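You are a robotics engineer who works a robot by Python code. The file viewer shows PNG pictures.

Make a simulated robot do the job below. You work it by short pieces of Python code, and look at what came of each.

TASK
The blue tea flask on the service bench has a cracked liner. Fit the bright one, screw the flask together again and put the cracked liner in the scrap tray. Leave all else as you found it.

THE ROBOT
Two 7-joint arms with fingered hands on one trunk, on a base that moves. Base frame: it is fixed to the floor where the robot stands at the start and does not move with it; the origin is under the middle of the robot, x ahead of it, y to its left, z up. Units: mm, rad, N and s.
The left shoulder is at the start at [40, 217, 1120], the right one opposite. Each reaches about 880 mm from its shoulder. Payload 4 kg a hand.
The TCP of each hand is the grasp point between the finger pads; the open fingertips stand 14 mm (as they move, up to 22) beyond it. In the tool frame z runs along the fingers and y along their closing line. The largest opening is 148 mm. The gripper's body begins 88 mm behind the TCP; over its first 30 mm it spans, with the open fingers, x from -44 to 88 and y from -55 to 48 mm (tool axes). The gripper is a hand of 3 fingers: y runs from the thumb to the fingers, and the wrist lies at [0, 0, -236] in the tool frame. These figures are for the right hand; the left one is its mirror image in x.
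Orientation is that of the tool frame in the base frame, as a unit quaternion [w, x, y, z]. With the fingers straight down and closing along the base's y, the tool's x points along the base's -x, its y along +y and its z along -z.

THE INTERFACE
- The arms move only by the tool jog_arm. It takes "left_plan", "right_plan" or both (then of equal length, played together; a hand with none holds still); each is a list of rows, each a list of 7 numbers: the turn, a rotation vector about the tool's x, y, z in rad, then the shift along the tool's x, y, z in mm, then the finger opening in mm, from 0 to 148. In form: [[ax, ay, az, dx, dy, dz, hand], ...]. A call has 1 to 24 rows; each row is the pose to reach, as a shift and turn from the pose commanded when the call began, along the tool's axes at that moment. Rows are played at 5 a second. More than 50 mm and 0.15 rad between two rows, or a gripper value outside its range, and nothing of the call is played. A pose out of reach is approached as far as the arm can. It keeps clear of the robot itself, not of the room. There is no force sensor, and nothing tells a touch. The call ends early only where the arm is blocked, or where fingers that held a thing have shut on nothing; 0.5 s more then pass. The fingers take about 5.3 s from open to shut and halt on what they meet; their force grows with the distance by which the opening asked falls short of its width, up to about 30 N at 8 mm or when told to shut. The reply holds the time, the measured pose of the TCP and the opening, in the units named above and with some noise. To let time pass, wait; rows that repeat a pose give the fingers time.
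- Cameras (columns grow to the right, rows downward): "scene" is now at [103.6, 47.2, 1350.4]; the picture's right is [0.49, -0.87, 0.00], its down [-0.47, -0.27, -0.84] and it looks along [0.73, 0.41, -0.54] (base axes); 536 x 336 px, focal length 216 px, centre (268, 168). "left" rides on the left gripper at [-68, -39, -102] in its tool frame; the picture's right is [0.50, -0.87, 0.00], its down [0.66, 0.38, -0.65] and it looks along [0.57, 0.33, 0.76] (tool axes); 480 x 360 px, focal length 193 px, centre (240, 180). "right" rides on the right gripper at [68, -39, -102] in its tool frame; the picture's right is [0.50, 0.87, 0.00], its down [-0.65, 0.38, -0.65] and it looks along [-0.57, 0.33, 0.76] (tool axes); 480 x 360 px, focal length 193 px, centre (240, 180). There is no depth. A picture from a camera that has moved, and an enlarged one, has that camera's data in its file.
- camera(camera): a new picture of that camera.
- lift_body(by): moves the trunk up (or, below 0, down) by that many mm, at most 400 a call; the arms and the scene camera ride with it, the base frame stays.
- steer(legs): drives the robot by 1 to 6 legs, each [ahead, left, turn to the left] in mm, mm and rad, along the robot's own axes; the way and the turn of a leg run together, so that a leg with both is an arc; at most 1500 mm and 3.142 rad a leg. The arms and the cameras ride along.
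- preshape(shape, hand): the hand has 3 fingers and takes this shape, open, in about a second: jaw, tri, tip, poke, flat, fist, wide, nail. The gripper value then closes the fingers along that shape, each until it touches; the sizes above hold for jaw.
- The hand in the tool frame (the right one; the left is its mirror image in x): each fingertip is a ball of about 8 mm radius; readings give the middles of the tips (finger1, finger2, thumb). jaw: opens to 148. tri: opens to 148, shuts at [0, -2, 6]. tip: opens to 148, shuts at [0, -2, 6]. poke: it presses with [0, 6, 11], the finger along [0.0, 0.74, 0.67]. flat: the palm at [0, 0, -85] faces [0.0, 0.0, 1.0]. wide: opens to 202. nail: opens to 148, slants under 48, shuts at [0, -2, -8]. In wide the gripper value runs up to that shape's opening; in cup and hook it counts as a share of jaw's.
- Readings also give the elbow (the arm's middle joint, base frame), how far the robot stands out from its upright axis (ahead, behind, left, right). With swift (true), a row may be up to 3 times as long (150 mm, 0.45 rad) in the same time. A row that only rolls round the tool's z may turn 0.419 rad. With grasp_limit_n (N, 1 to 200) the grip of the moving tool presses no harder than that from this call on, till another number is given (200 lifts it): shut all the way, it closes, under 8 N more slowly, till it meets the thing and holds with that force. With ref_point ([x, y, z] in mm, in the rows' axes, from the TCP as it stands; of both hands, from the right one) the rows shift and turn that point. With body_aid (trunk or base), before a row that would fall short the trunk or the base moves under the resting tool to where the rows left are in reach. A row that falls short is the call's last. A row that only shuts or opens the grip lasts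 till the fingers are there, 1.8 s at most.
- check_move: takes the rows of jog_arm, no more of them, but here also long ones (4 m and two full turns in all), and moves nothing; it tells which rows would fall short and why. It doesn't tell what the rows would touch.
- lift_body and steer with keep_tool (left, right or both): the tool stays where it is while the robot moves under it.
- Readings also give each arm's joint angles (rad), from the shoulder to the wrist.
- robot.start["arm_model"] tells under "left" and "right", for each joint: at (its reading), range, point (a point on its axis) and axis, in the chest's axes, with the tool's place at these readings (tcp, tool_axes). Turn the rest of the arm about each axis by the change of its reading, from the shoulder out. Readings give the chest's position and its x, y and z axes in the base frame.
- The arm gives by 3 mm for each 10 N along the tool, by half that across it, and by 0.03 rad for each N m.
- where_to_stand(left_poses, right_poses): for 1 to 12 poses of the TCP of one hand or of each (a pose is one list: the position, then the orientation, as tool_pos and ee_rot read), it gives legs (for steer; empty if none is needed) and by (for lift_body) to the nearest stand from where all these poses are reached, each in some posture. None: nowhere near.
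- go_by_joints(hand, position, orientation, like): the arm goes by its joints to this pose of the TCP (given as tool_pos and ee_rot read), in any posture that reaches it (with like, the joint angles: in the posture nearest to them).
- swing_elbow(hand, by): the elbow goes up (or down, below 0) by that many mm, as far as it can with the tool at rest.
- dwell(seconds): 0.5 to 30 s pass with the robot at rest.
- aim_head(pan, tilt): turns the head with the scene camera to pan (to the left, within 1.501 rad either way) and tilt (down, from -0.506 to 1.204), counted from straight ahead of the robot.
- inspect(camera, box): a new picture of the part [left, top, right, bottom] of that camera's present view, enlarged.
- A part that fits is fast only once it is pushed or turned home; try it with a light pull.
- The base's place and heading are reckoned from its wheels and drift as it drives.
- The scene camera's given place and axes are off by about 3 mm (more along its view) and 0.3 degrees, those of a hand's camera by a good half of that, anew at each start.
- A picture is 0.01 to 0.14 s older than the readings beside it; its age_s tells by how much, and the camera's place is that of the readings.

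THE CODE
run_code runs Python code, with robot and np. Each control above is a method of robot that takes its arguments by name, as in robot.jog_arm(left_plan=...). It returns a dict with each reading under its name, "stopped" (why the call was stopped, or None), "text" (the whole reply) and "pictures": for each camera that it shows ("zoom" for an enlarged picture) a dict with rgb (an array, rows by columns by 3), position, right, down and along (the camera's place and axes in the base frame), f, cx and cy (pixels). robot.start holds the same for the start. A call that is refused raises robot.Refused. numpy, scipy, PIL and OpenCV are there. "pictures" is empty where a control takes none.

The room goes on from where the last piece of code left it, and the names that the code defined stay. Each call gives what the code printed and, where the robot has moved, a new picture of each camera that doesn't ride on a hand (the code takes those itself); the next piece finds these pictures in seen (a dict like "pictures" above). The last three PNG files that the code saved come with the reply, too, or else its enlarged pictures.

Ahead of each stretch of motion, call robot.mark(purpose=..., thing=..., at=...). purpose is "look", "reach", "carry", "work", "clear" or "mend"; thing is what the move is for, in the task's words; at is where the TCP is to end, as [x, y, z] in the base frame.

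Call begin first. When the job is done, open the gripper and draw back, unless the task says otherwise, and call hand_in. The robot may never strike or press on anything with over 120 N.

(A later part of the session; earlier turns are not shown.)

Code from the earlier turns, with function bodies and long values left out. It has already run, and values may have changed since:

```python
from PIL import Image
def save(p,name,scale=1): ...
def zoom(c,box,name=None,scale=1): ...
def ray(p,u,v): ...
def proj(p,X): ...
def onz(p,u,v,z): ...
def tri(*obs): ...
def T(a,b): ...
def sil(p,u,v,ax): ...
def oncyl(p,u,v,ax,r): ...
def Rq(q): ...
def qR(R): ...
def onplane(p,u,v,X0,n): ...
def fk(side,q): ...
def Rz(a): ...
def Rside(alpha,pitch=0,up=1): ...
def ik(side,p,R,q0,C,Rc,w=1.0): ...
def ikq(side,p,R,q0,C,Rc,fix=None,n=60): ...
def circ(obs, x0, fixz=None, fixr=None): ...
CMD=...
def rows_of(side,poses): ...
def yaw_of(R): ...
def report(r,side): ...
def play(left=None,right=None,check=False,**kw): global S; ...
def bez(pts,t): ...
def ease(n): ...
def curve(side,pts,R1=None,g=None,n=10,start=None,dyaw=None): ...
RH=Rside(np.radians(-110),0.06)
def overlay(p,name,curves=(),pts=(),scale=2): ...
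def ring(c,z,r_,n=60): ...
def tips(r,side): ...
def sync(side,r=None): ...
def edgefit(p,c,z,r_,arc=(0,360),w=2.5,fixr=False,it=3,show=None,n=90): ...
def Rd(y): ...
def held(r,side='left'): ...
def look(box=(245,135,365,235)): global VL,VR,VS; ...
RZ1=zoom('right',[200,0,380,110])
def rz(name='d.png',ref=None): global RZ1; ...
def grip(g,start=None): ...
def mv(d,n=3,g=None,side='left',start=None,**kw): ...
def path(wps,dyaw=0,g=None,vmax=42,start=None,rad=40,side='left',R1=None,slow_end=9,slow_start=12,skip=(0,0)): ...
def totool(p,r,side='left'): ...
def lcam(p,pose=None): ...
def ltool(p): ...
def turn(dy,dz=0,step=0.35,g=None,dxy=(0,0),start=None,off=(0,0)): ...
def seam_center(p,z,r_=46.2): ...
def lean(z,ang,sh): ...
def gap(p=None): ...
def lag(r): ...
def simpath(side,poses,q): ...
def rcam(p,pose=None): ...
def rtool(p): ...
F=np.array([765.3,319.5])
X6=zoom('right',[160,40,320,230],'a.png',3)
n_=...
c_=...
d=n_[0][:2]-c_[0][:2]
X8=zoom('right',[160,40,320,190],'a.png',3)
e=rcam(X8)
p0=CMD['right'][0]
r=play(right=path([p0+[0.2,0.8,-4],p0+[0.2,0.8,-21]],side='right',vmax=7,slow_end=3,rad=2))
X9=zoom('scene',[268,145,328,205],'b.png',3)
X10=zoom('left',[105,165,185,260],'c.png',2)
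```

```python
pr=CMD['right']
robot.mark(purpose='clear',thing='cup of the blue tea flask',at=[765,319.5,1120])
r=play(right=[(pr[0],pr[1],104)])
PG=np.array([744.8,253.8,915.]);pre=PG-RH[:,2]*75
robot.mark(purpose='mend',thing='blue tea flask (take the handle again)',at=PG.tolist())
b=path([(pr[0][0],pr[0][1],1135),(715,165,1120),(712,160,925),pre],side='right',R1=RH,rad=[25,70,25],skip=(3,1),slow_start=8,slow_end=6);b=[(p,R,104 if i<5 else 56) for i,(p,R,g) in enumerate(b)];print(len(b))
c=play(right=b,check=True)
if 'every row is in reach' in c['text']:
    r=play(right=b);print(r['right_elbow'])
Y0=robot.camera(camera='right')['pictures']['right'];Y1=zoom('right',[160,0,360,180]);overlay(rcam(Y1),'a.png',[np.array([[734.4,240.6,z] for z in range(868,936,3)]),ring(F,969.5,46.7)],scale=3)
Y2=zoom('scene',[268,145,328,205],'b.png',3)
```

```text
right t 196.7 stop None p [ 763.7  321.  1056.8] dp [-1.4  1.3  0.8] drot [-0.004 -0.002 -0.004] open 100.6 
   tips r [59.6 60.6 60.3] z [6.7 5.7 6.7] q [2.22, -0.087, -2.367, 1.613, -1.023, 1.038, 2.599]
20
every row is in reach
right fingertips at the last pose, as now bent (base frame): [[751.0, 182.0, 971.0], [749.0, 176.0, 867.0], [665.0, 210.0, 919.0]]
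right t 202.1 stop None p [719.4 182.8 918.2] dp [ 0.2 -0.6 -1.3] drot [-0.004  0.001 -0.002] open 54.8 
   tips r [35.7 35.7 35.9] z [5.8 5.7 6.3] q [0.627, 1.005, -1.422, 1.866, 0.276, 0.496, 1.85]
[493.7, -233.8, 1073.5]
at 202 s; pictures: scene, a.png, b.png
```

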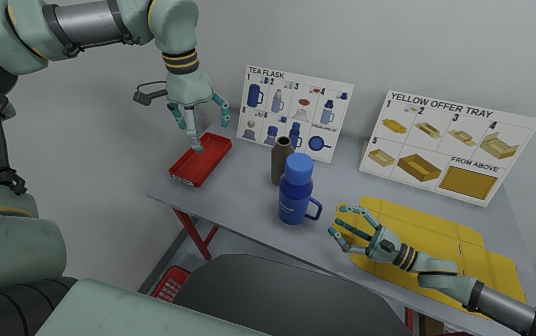

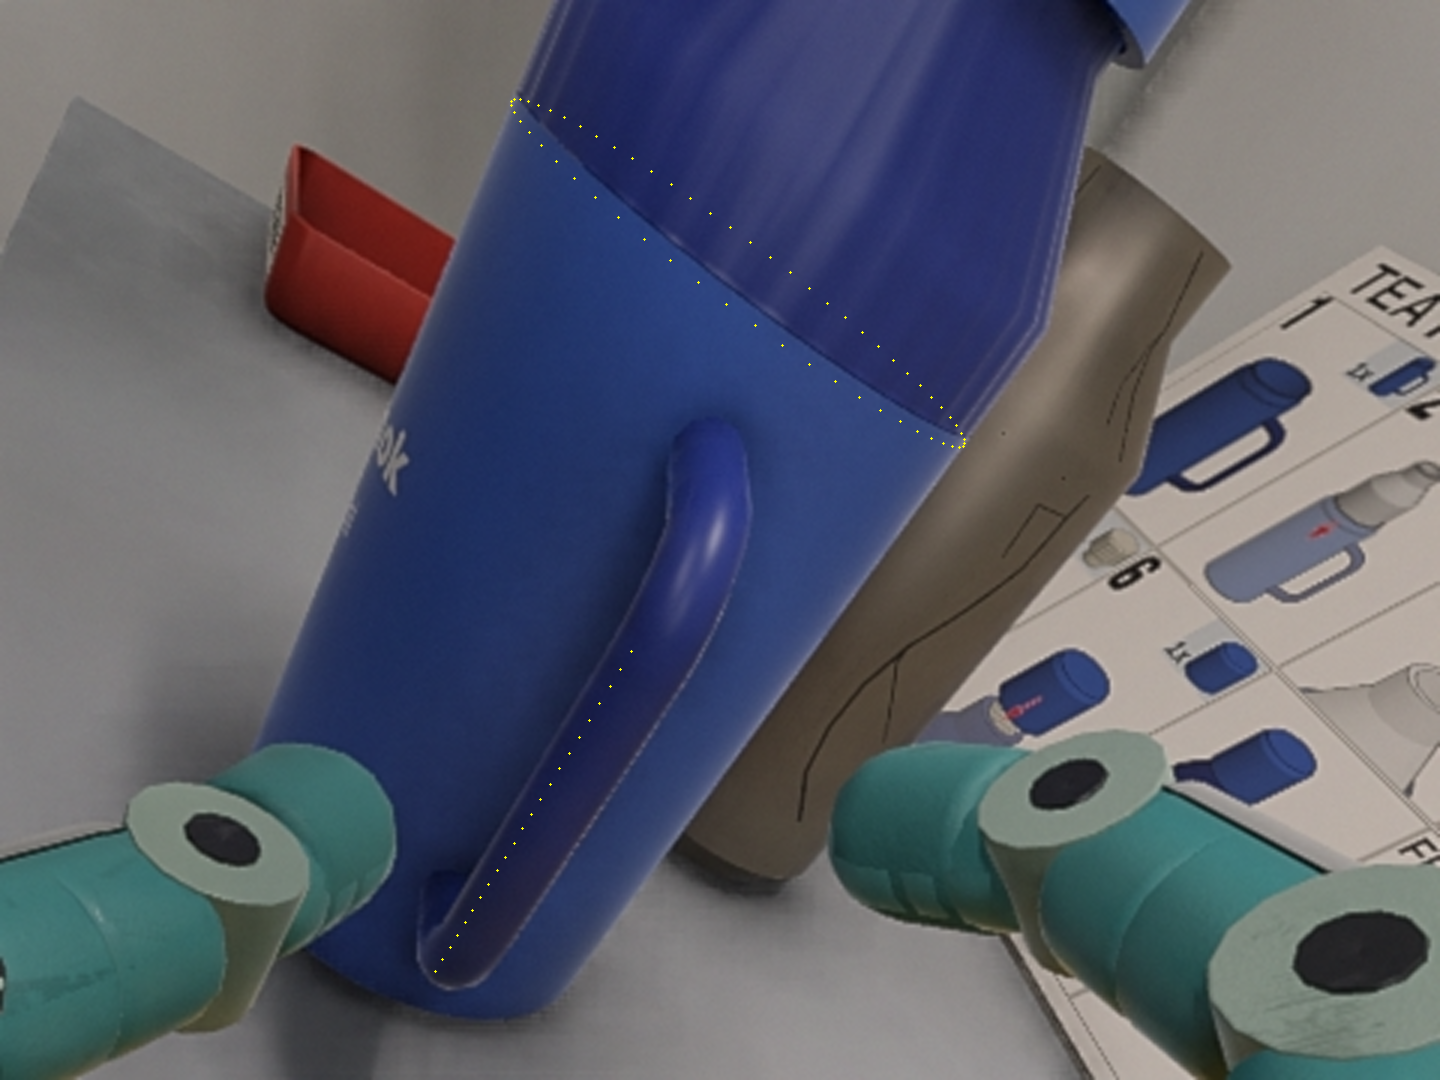

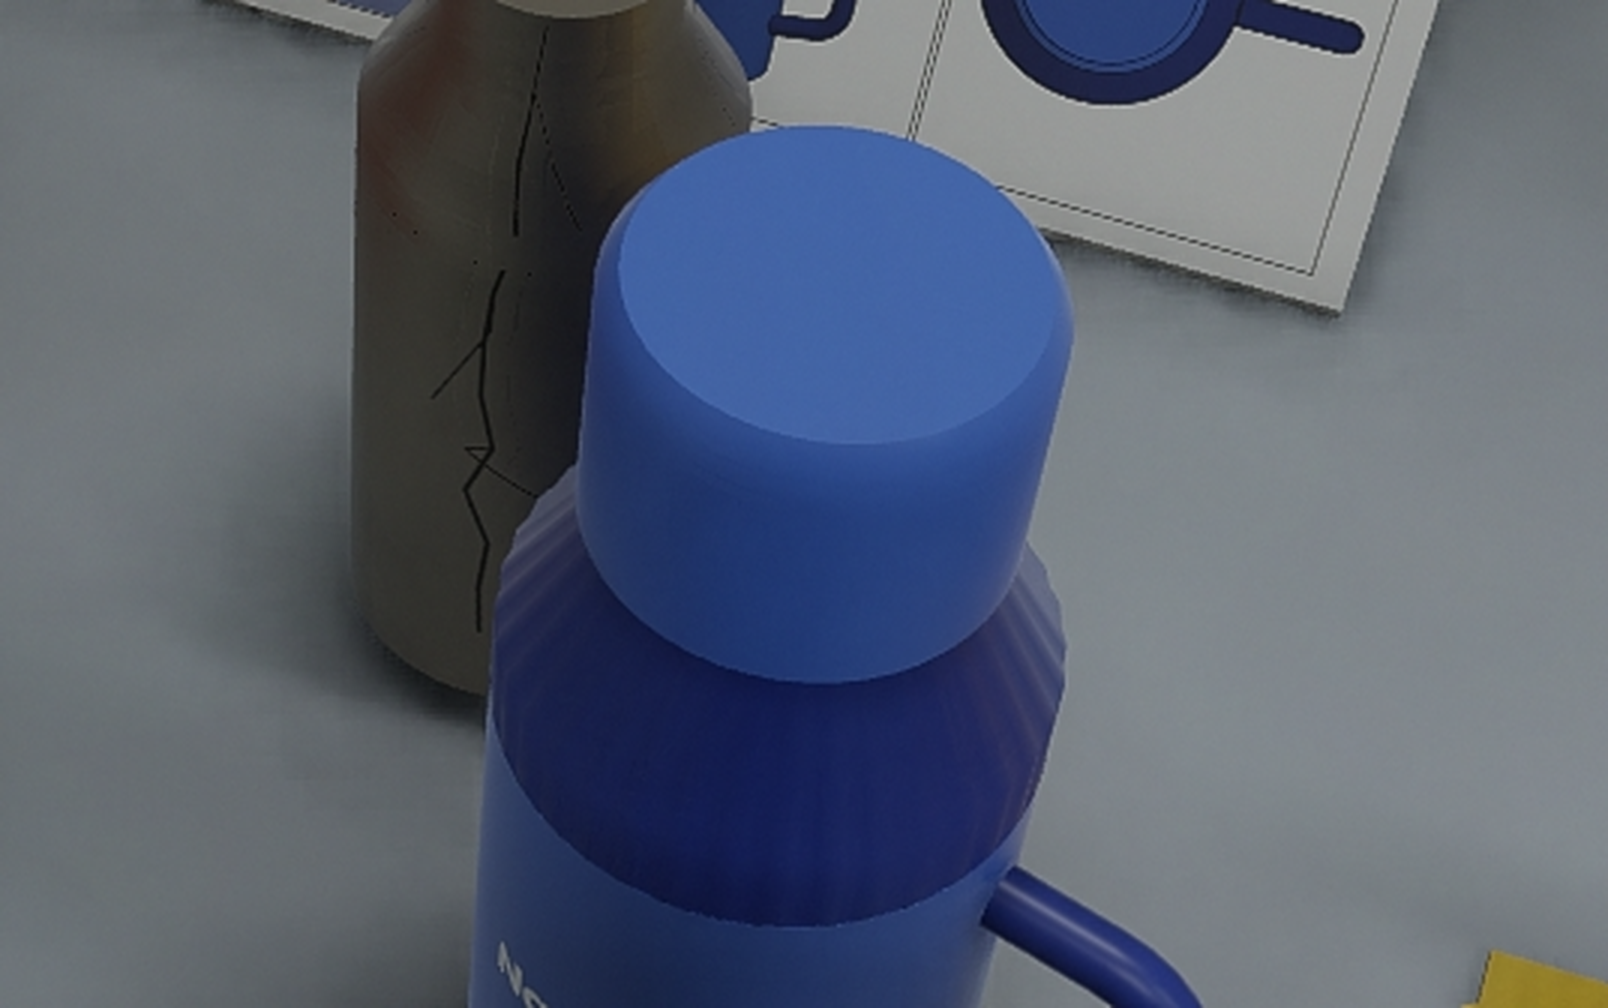

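```python
e=rcam(Y1);print(sil(e,1142/3,66/3,F),sil(e,966/3,440/3,F),sil(e,1046/3,328/3,F))
F=np.array([765.,319.6])
robot.mark(purpose='reach',thing='cup and handle of the blue tea flask',at=[765,319.6,1043])
a=path([(*F,1135),(*F,1105)],dyaw=0.6,rad=25,g=100,vmax=32,slow_end=6,skip=(0,1));n=len(a)
b=curve('right',[PG],RH,50,n=7);b+=[(PG,RH,3)]*(n-7);print(n)
r=play(left=a,right=b,grasp_limit_n=25)
Y3=zoom('left',[160,50,320,200],'a.png',2);Y4=robot.camera(camera='right')['pictures']['right'];save(Y4,'b.png',2)
```

```text
(-34.9, 1021.1) (-46.4, 970.3) (-46.2, 989.6)
12
left t 206.1 stop None p [ 765.3  320.4 1105.7] dp [0.3 0.8 0.7] drot [ 0.001  0.002 -0.004] open 98.4 
   tips r [58.3 57.3 58.3] z [5.9 5.4 5.7] q [1.78, 0.316, -1.566, 1.712, -2.014, 1.972, 2.737]
right t 206.1 stop None p [745.2 253.6 915.1] dp [ 0.4 -0.2  0.1] drot [-0.004  0.001 -0.004] open 4.0 
   tips r [ 9.8  9.1 10. ] z [5.8 6.2 5.5] q [0.654, 0.82, -1.395, 1.819, 0.344, 0.326, 1.868]
at 206 s; pictures: scene, a.png, b.png
```

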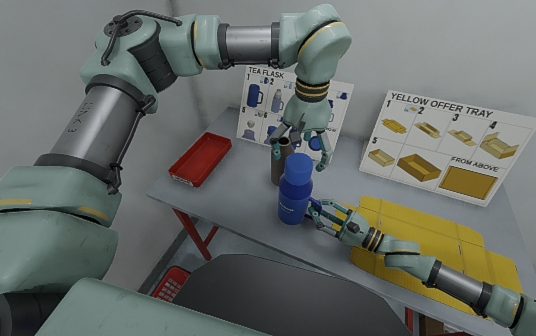

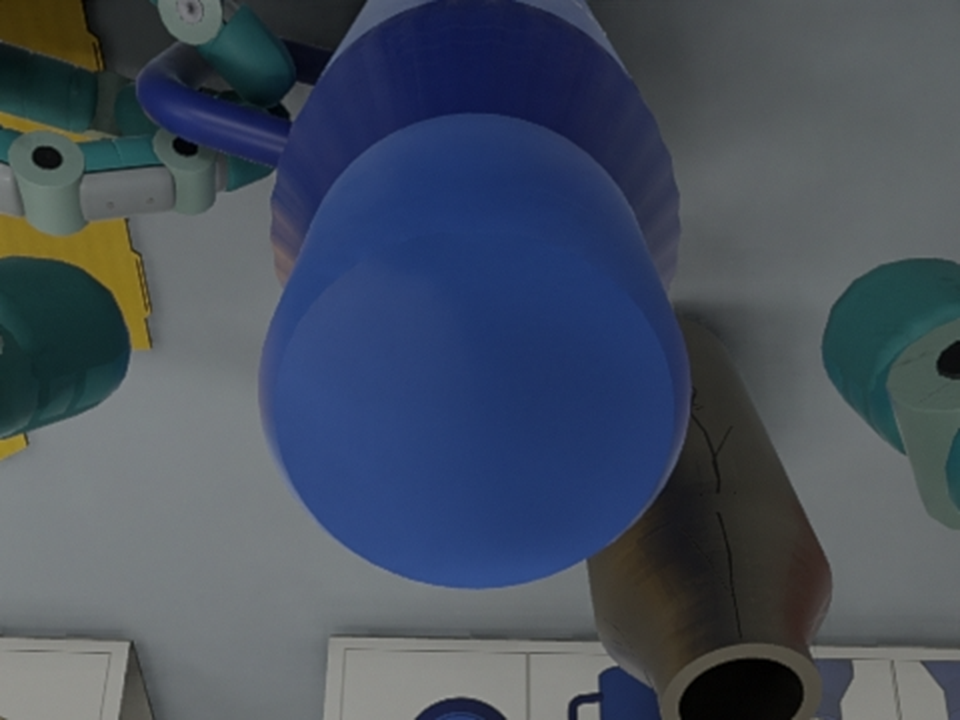

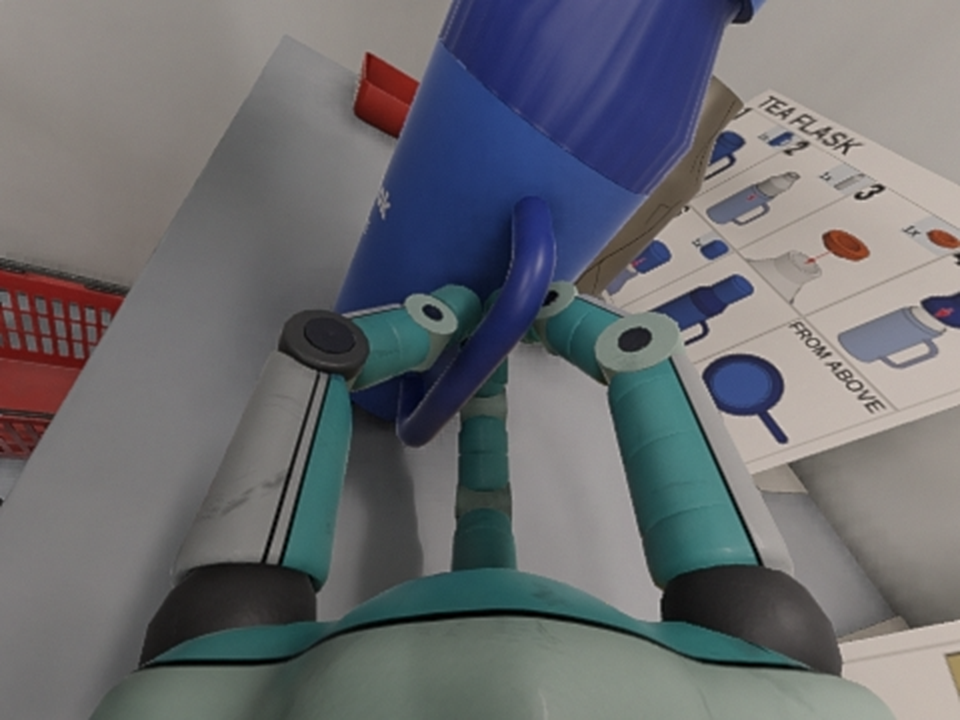

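```python
c,_=circ([(lcam(Y3),[(277,405),(476,232),(676,405),(476,589)],2)],[765,319,1072,31.6],fixz=1072.3);print(c)
F=0.5*(F+c[:2]-(CMD['left'][1]@np.array([-1.0,0.4,0]))[:2]);print(F)
a=path([(*F,1044)],g=86,vmax=18,slow_end=6);a+=grip(58,a[-1])
r=play(left=a,grasp_limit_n=22);print(held(r));o=held(r)[0]
RZ0=zoom('right',[200,0,400,120])
robot.mark(purpose='work',thing='cup of the blue tea flask (screw on)',at=[F[0],F[1],1039])
if not r['stopped'] and 61<r['left_opening']<71:
    a=mv([0,0,-1.5],1);a+=turn(-5.3,-3.4,step=0.33,off=o*0.8,start=a[-1])
    r=play(left=a);report(r,'right');print(held(r))
def rz(name='d.png'):
    global RZ1
    RZ1=zoom('right',[200,0,400,120])
    Image.fromarray(np.hstack([RZ0['rgb'],RZ1['rgb']]).astype(np.uint8)).resize((1920,720),Image.LANCZOS).save(name)
look();rz()
```

```text
[ 763.6  319.3 1072.3   31.6]
[764.66  319.851]
left t 208.6 stop None p [ 762.4  320.6 1044.2] dp [-2.3  0.7  0.2] drot [ 0.001  0.002 -0.004] open 65.0 
   tips r [39.3 40.  40. ] z [4.1 6.3 5. ] q [1.667, 0.325, -1.599, 1.756, -2.091, 1.892, 2.806]
(array([ 0.4, -0.2]), np.float64(31.8), array([ 762.6,  321. , 1039.1]))
left t 213.0 stop None p [ 764.7  320.1 1039.7] dp [-0.3  0.3  0.6] drot [0.003 0.003 0.003] open 64.9 
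   tips r [39.3 40.  40. ] z [4.6 5.2 5. ] q [1.92, 0.267, -1.969, 1.744, -1.695, 1.463, -2.374]
right t 213.0 stop None p [744.9 253.8 915.2] dp [0.1 0.  0.2] drot [-0.003  0.    -0.001] open 3.1 
   tips r [9.8 9.1 9.4] z [5.8 6.2 7.4] q [0.654, 0.819, -1.395, 1.819, 0.346, 0.326, 1.868]
(array([ 0.4, -0.2]), np.float64(31.8), array([ 764.5,  320.5, 1034.8]))
at 213 s; pictures: scene, b.png, c.png, d.png
```

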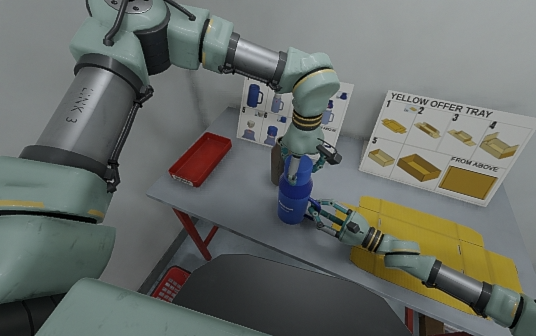

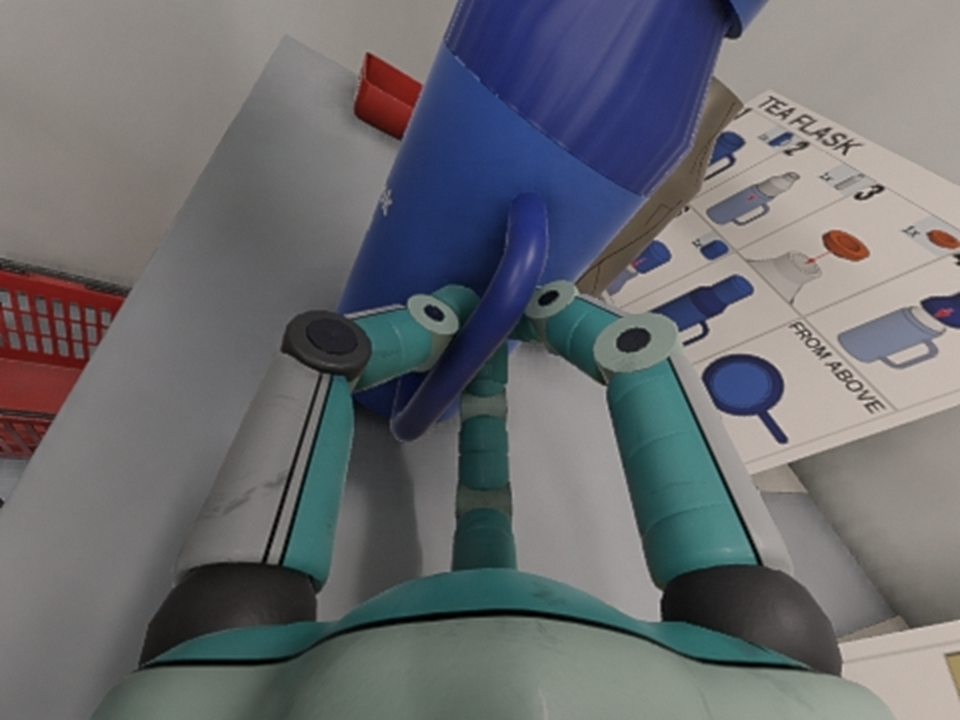

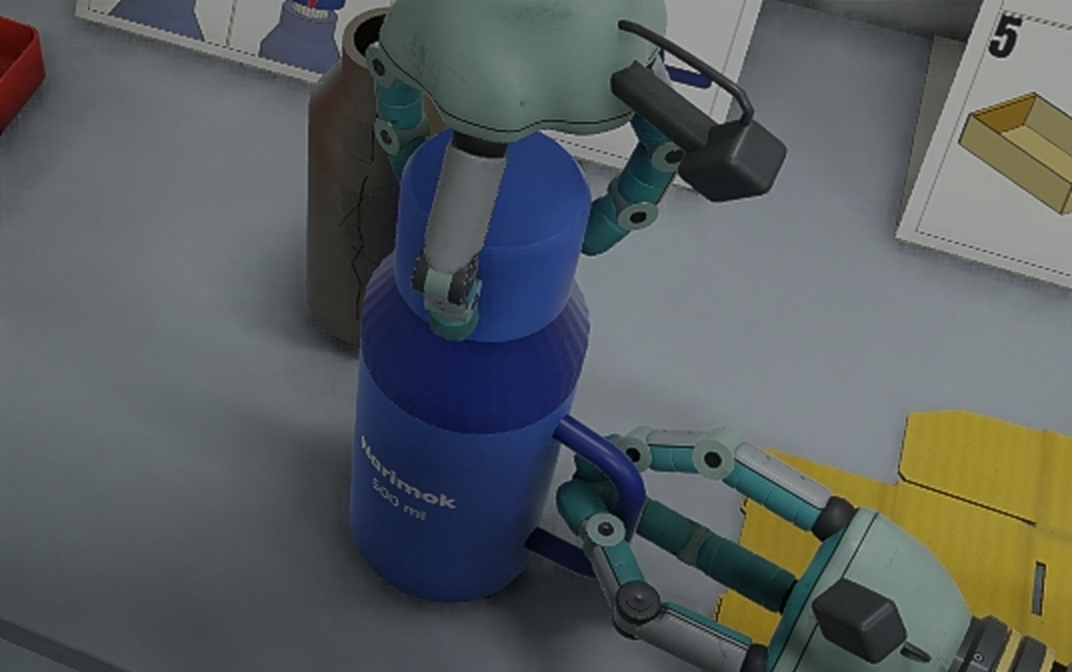

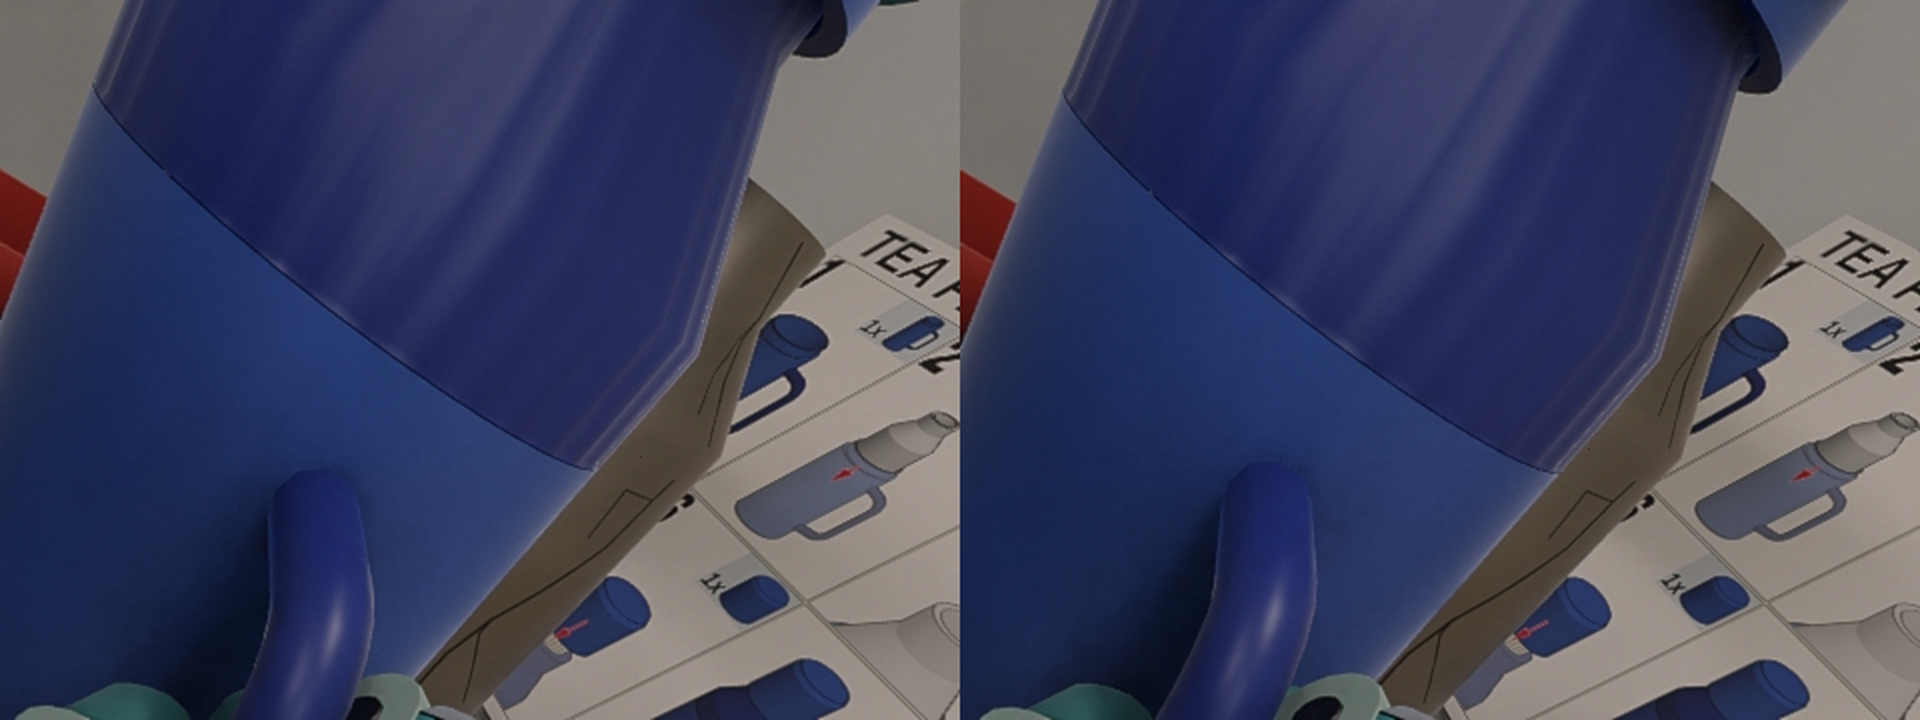

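```python
F=np.array([765.2,320.])
a=grip(82);a+=turn(2.3,0.6,step=0.41,start=a[-1],dxy=F-CMD['left'][0][:2]);a+=grip(58,a[-1])
r=play(left=a,grasp_limit_n=25);print(held(r));o=held(r)[0]
def cupz():
    p=zoom('right',[330,0,400,50]);return p
for dy,dz in ((0.75,-1.8),(0.2,-0.15),(0.13,-0.1),(0.1,-0.05),(0.1,-0.05)):
    r=play(left=turn(-dy,dz,step=0.18,off=o*0.8));report(r,'right');print(held(r),'lag',lag(r))
    if r['stopped'] or lag(r)>0.013 or r['right_opening']>7: break
look();rz()
```

```text
left t 217.3 stop None p [ 765.   318.9 1040.6] dp [-0.2 -1.1  0.9] drot [ 0.001 -0.004  0.003] open 64.8 
   tips r [39.3 39.9 40. ] z [4.6 6.3 5. ] q [1.845, 0.295, -1.864, 1.752, -1.817, 1.576, -0.087]
(array([ 0.3, -0.3]), np.float64(31.8), array([ 764.9,  318.5, 1035.3]))
left t 219.1 stop None p [ 765.3  319.3 1039. ] dp [-0.1 -0.6  1.1] drot [-0.002  0.     0.002] open 64.6 
   tips r [39.2 39.9 40. ] z [5.8 6.3 5. ] q [1.873, 0.284, -1.906, 1.751, -1.772, 1.525, -0.826]
right t 219.1 stop None p [744.9 253.6 915.1] dp [ 0.1 -0.2  0.1] drot [-0.003  0.     0.001] open 2.8 
   tips r [9.8 9.1 9.9] z [5.8 6.2 6.1] q [0.653, 0.82, -1.395, 1.819, 0.346, 0.325, 1.868]
(array([ 0.4, -0.3]), np.float64(31.7), array([ 764.8,  319. , 1033.3])) lag 0.0018263612146433808
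left t 220.0 stop None p [ 766.   317.9 1039.2] dp [ 0.6 -1.9  1.5] drot [-0.    -0.     0.006] open 64.6 
   tips r [39.2 39.9 40. ] z [5.8 6.3 5. ] q [1.876, 0.283, -1.915, 1.745, -1.758, 1.515, -1.025]
right t 220.0 stop None p [743.5 254.2 914.5] dp [-1.3  0.4 -0.5] drot [-0.004  0.001 -0.002] open 2.8 
   tips r [9.8 9.1 9.9] z [5.8 6.2 6.1] q [0.651, 0.819, -1.393, 1.82, 0.346, 0.323, 1.866]
(array([ 0.4, -0.3]), np.float64(31.7), array([ 765.5,  317.8, 1033.5])) lag 0.006218225257227847
left t 220.8 stop None p [ 765.7  317.5 1039.2] dp [ 0.2 -2.3  1.6] drot [-0.004 -0.001  0.012] open 64.6 
   tips r [39.2 39.9 40. ] z [5.8 6.3 5. ] q [1.881, 0.281, -1.92, 1.747, -1.752, 1.506, -1.147]
right t 220.8 stop None p [743.1 254.5 914.5] dp [-1.7  0.7 -0.5] drot [-0.002  0.001  0.   ] open 3.0 
   tips r [9.8 9.1 9.9] z [5.8 6.2 6.1] q [0.649, 0.819, -1.391, 1.822, 0.347, 0.321, 1.866]
(array([ 0.4, -0.3]), np.float64(31.7), array([ 765.2,  317.4, 1033.5])) lag 0.011865260256086243
left t 221.9 stop None p [ 765.8  317.4 1039.3] dp [ 0.3 -2.3  1.7] drot [-0.006 -0.     0.016] open 64.6 
   tips r [39.2 39.9 40. ] z [5.8 6.3 5. ] q [1.883, 0.281, -1.923, 1.747, -1.747, 1.499, -1.243]
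right t 221.9 stop None p [744.3 255.1 914.5] dp [-0.5  1.3 -0.5] drot [-0.003  0.002 -0.001] open 3.4 
   tips r [9.8 9.1 9.9] z [5.8 6.2 6.1] q [0.648, 0.819, -1.389, 1.822, 0.347, 0.321, 1.866]
(array([ 0.4, -0.3]), np.float64(31.7), array([ 765.3,  317.3, 1033.6])) lag 0.016253874221279135
at 222 s; pictures: scene, b.png, c.png, d.png
```

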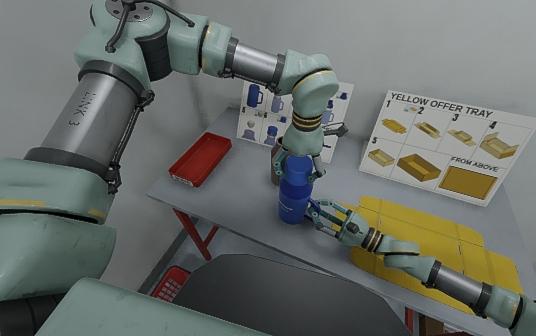

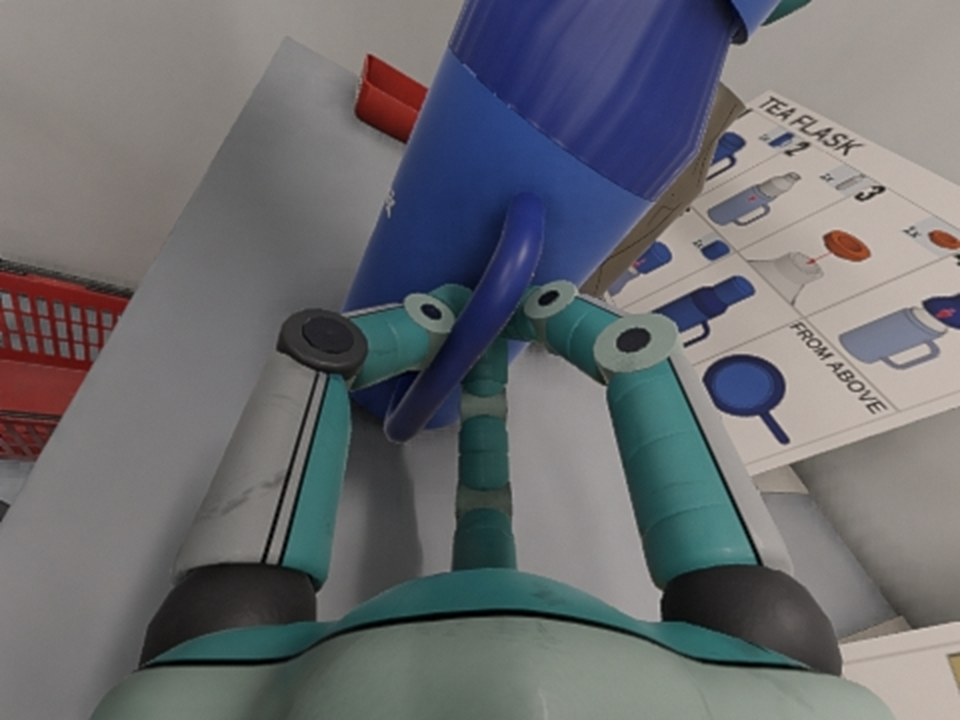

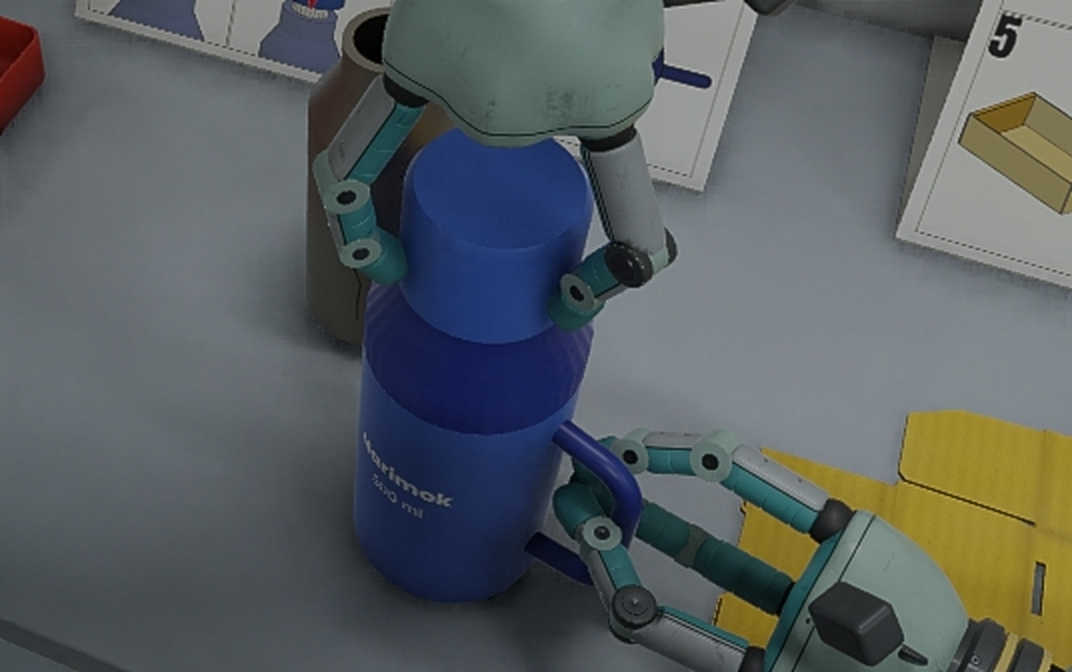

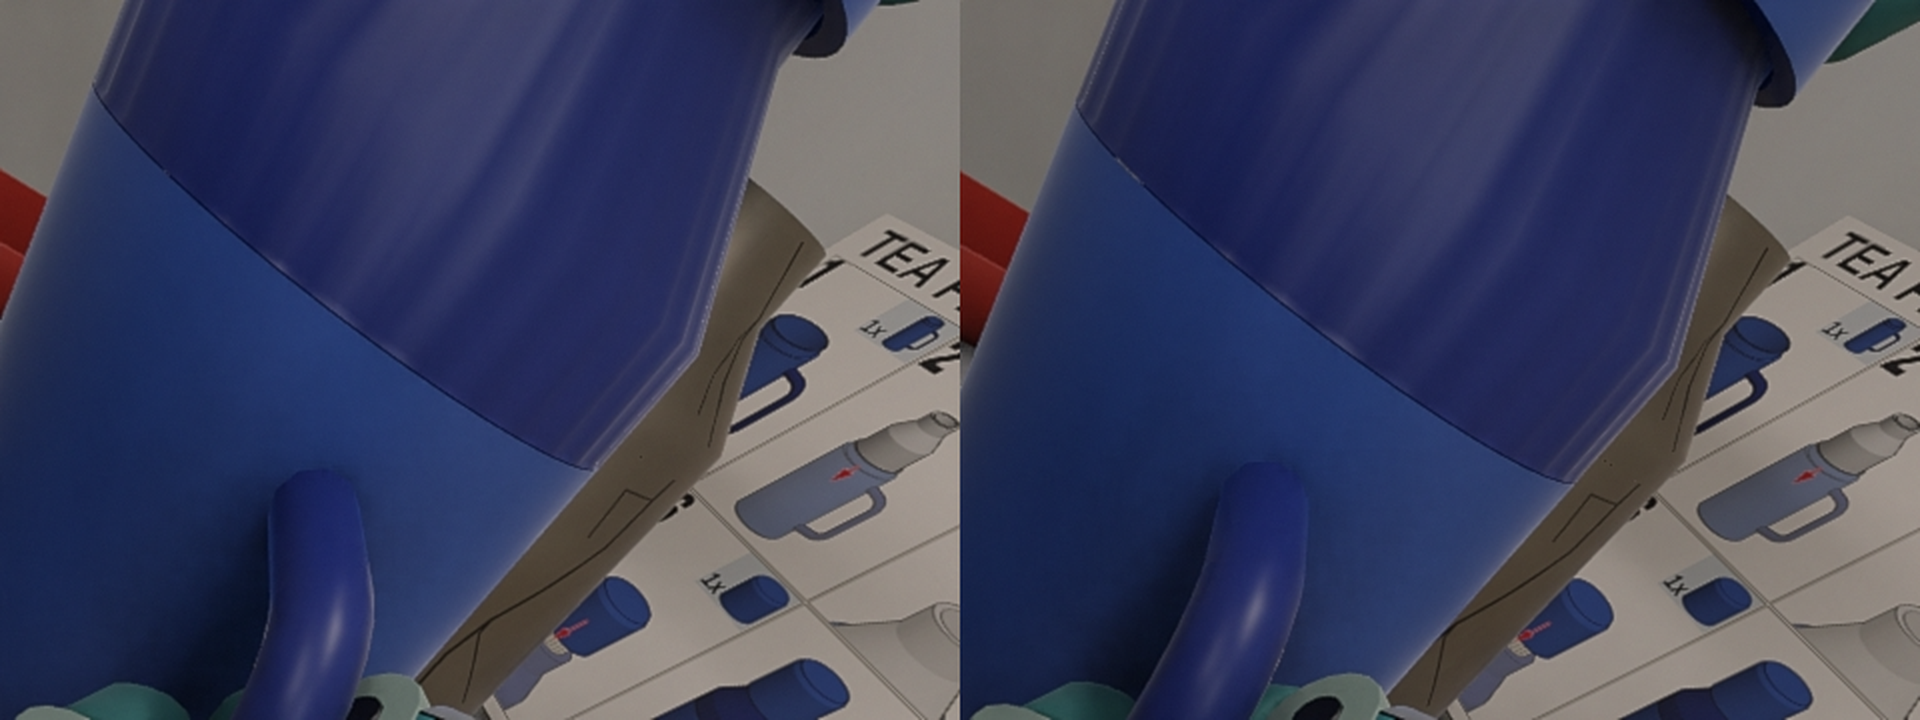

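```python
def textpos(p):
    im=np.asarray(p['rgb']).astype(float);m=(im[...,0]>95)&(im[...,2]>im[...,0]+5);return m
RZ0=RZ1;T0=zoom('scene',[275,185,331,230])
r=play(left=turn(-0.1,0,step=0.08,off=o*0.8));report(r,'right');print(held(r),'lag',lag(r))
T1=zoom('scene',[275,185,331,230]);rz()
Image.fromarray(np.hstack([T0['rgb'],T1['rgb']]).astype(np.uint8)).resize((1930,605),Image.LANCZOS).save('e.png')
e=rcam(RZ1)
```

```text
left t 222.8 stop None p [ 766.4  319.1 1039.4] dp [ 0.9 -0.6  1.8] drot [-0.007 -0.008  0.022] open 64.6 
   tips r [38.8 40.  40. ] z [5.2 5.5 5. ] q [1.888, 0.283, -1.927, 1.752, -1.747, 1.492, -1.332]
right t 222.8 stop None p [743.2 256.5 914.8] dp [-1.6  2.7 -0.2] drot [-0.001  0.002 -0.001] open 2.9 
   tips r [ 9.8  9.1 10.9] z [5.8 6.2 4.9] q [0.646, 0.819, -1.388, 1.826, 0.349, 0.318, 1.866]
(array([ 0.7, -0.4]), np.float64(31.6), array([ 765.7,  319.1, 1034.2])) lag 0.021946578851175718
at 223 s; pictures: scene, d.png, e.png
```

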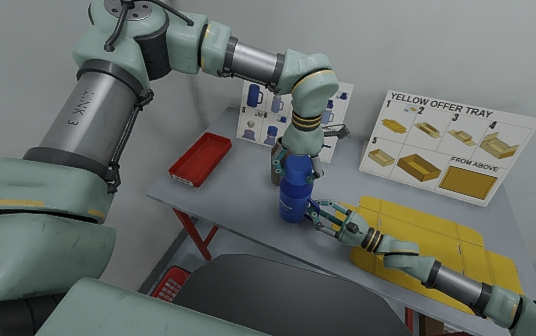

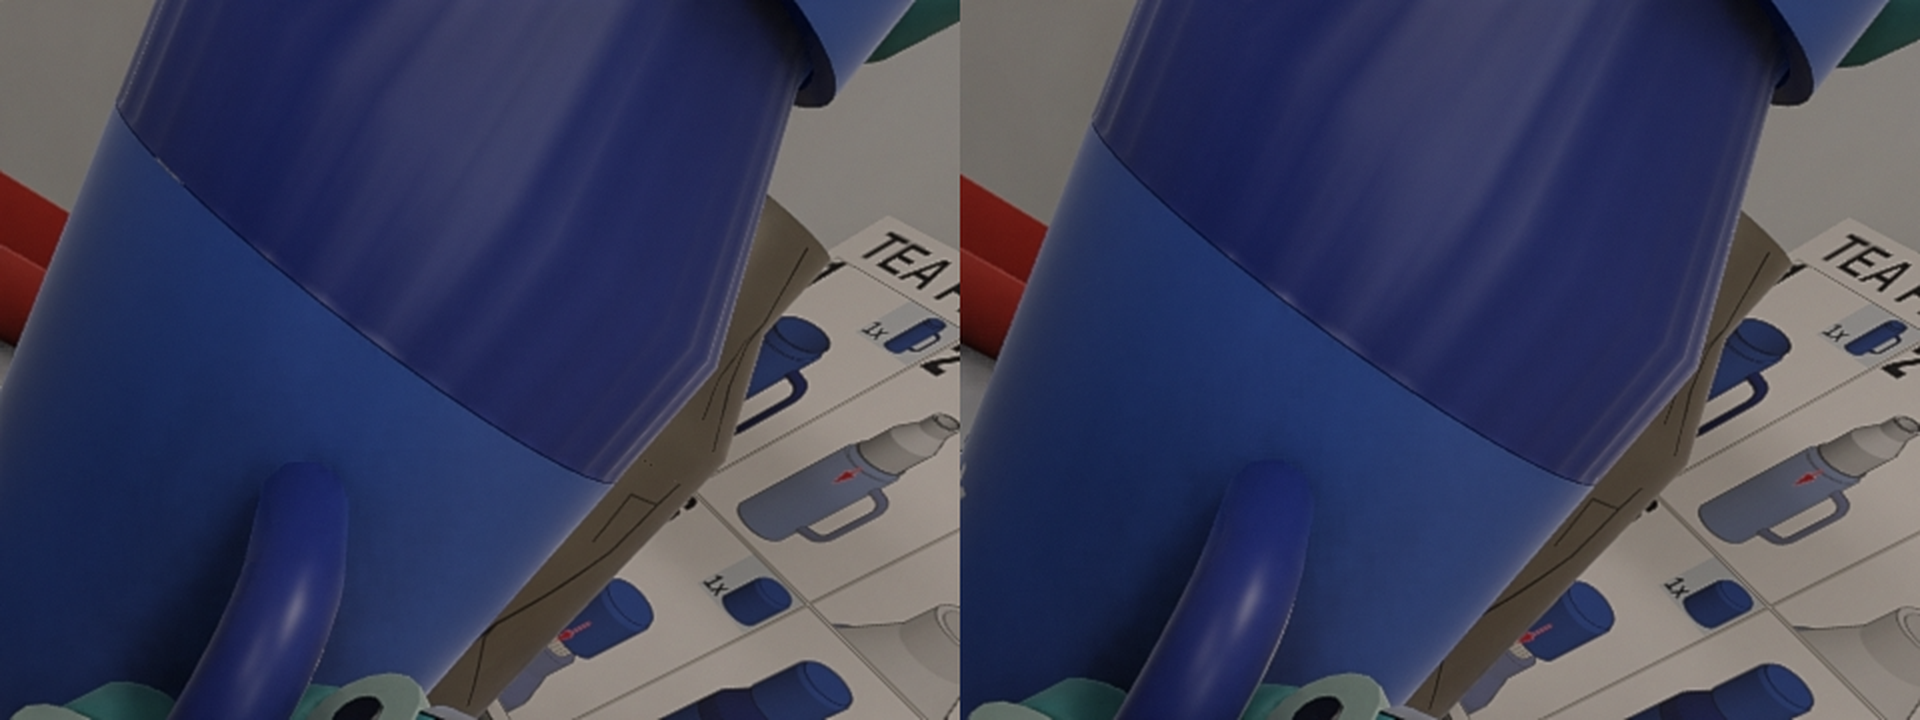

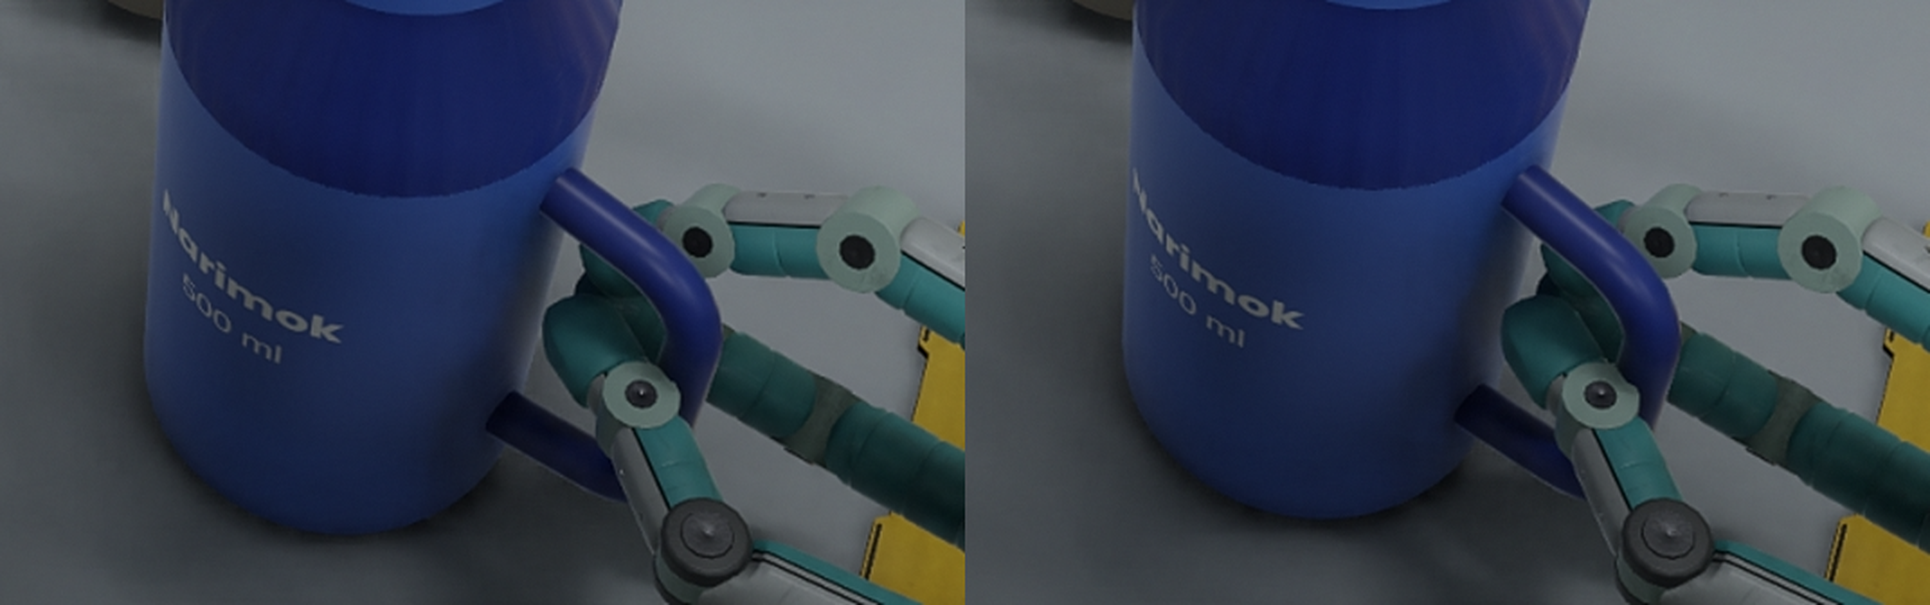

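```python
robot.mark(purpose='work',thing='cup of the blue tea flask (light pull)',at=[765.5,320,1046])
RZ0=RZ1
r=play(left=turn(0.15,8.5,step=0.1));report(r,'right');print(held(r),'lag',lag(r))
look();rz()
```

```text
left t 223.9 stop None p [ 767.6  319.8 1043.2] dp [ 2.1  0.1 -2.9] drot [-0.001 -0.01  -0.004] open 64.4 
   tips r [41.9 38.5 40. ] z [5.4 6.1 5. ] q [1.895, 0.284, -1.92, 1.759, -1.752, 1.504, -1.203]
right t 223.9 stop None p [744.7 253.5 915.4] dp [-0.1 -0.3  0.4] drot [-0.001  0.003 -0.002] open 1.9 
   tips r [9.8 9.1 6.1] z [5.8 6.2 4.9] q [0.649, 0.819, -1.389, 1.824, 0.349, 0.319, 1.866]
(array([-2. ,  0.1]), np.float64(32.1), array([ 769.4,  318.9, 1037.7])) lag -0.004082041063802447
at 224 s; pictures: scene, b.png, c.png, d.png
```

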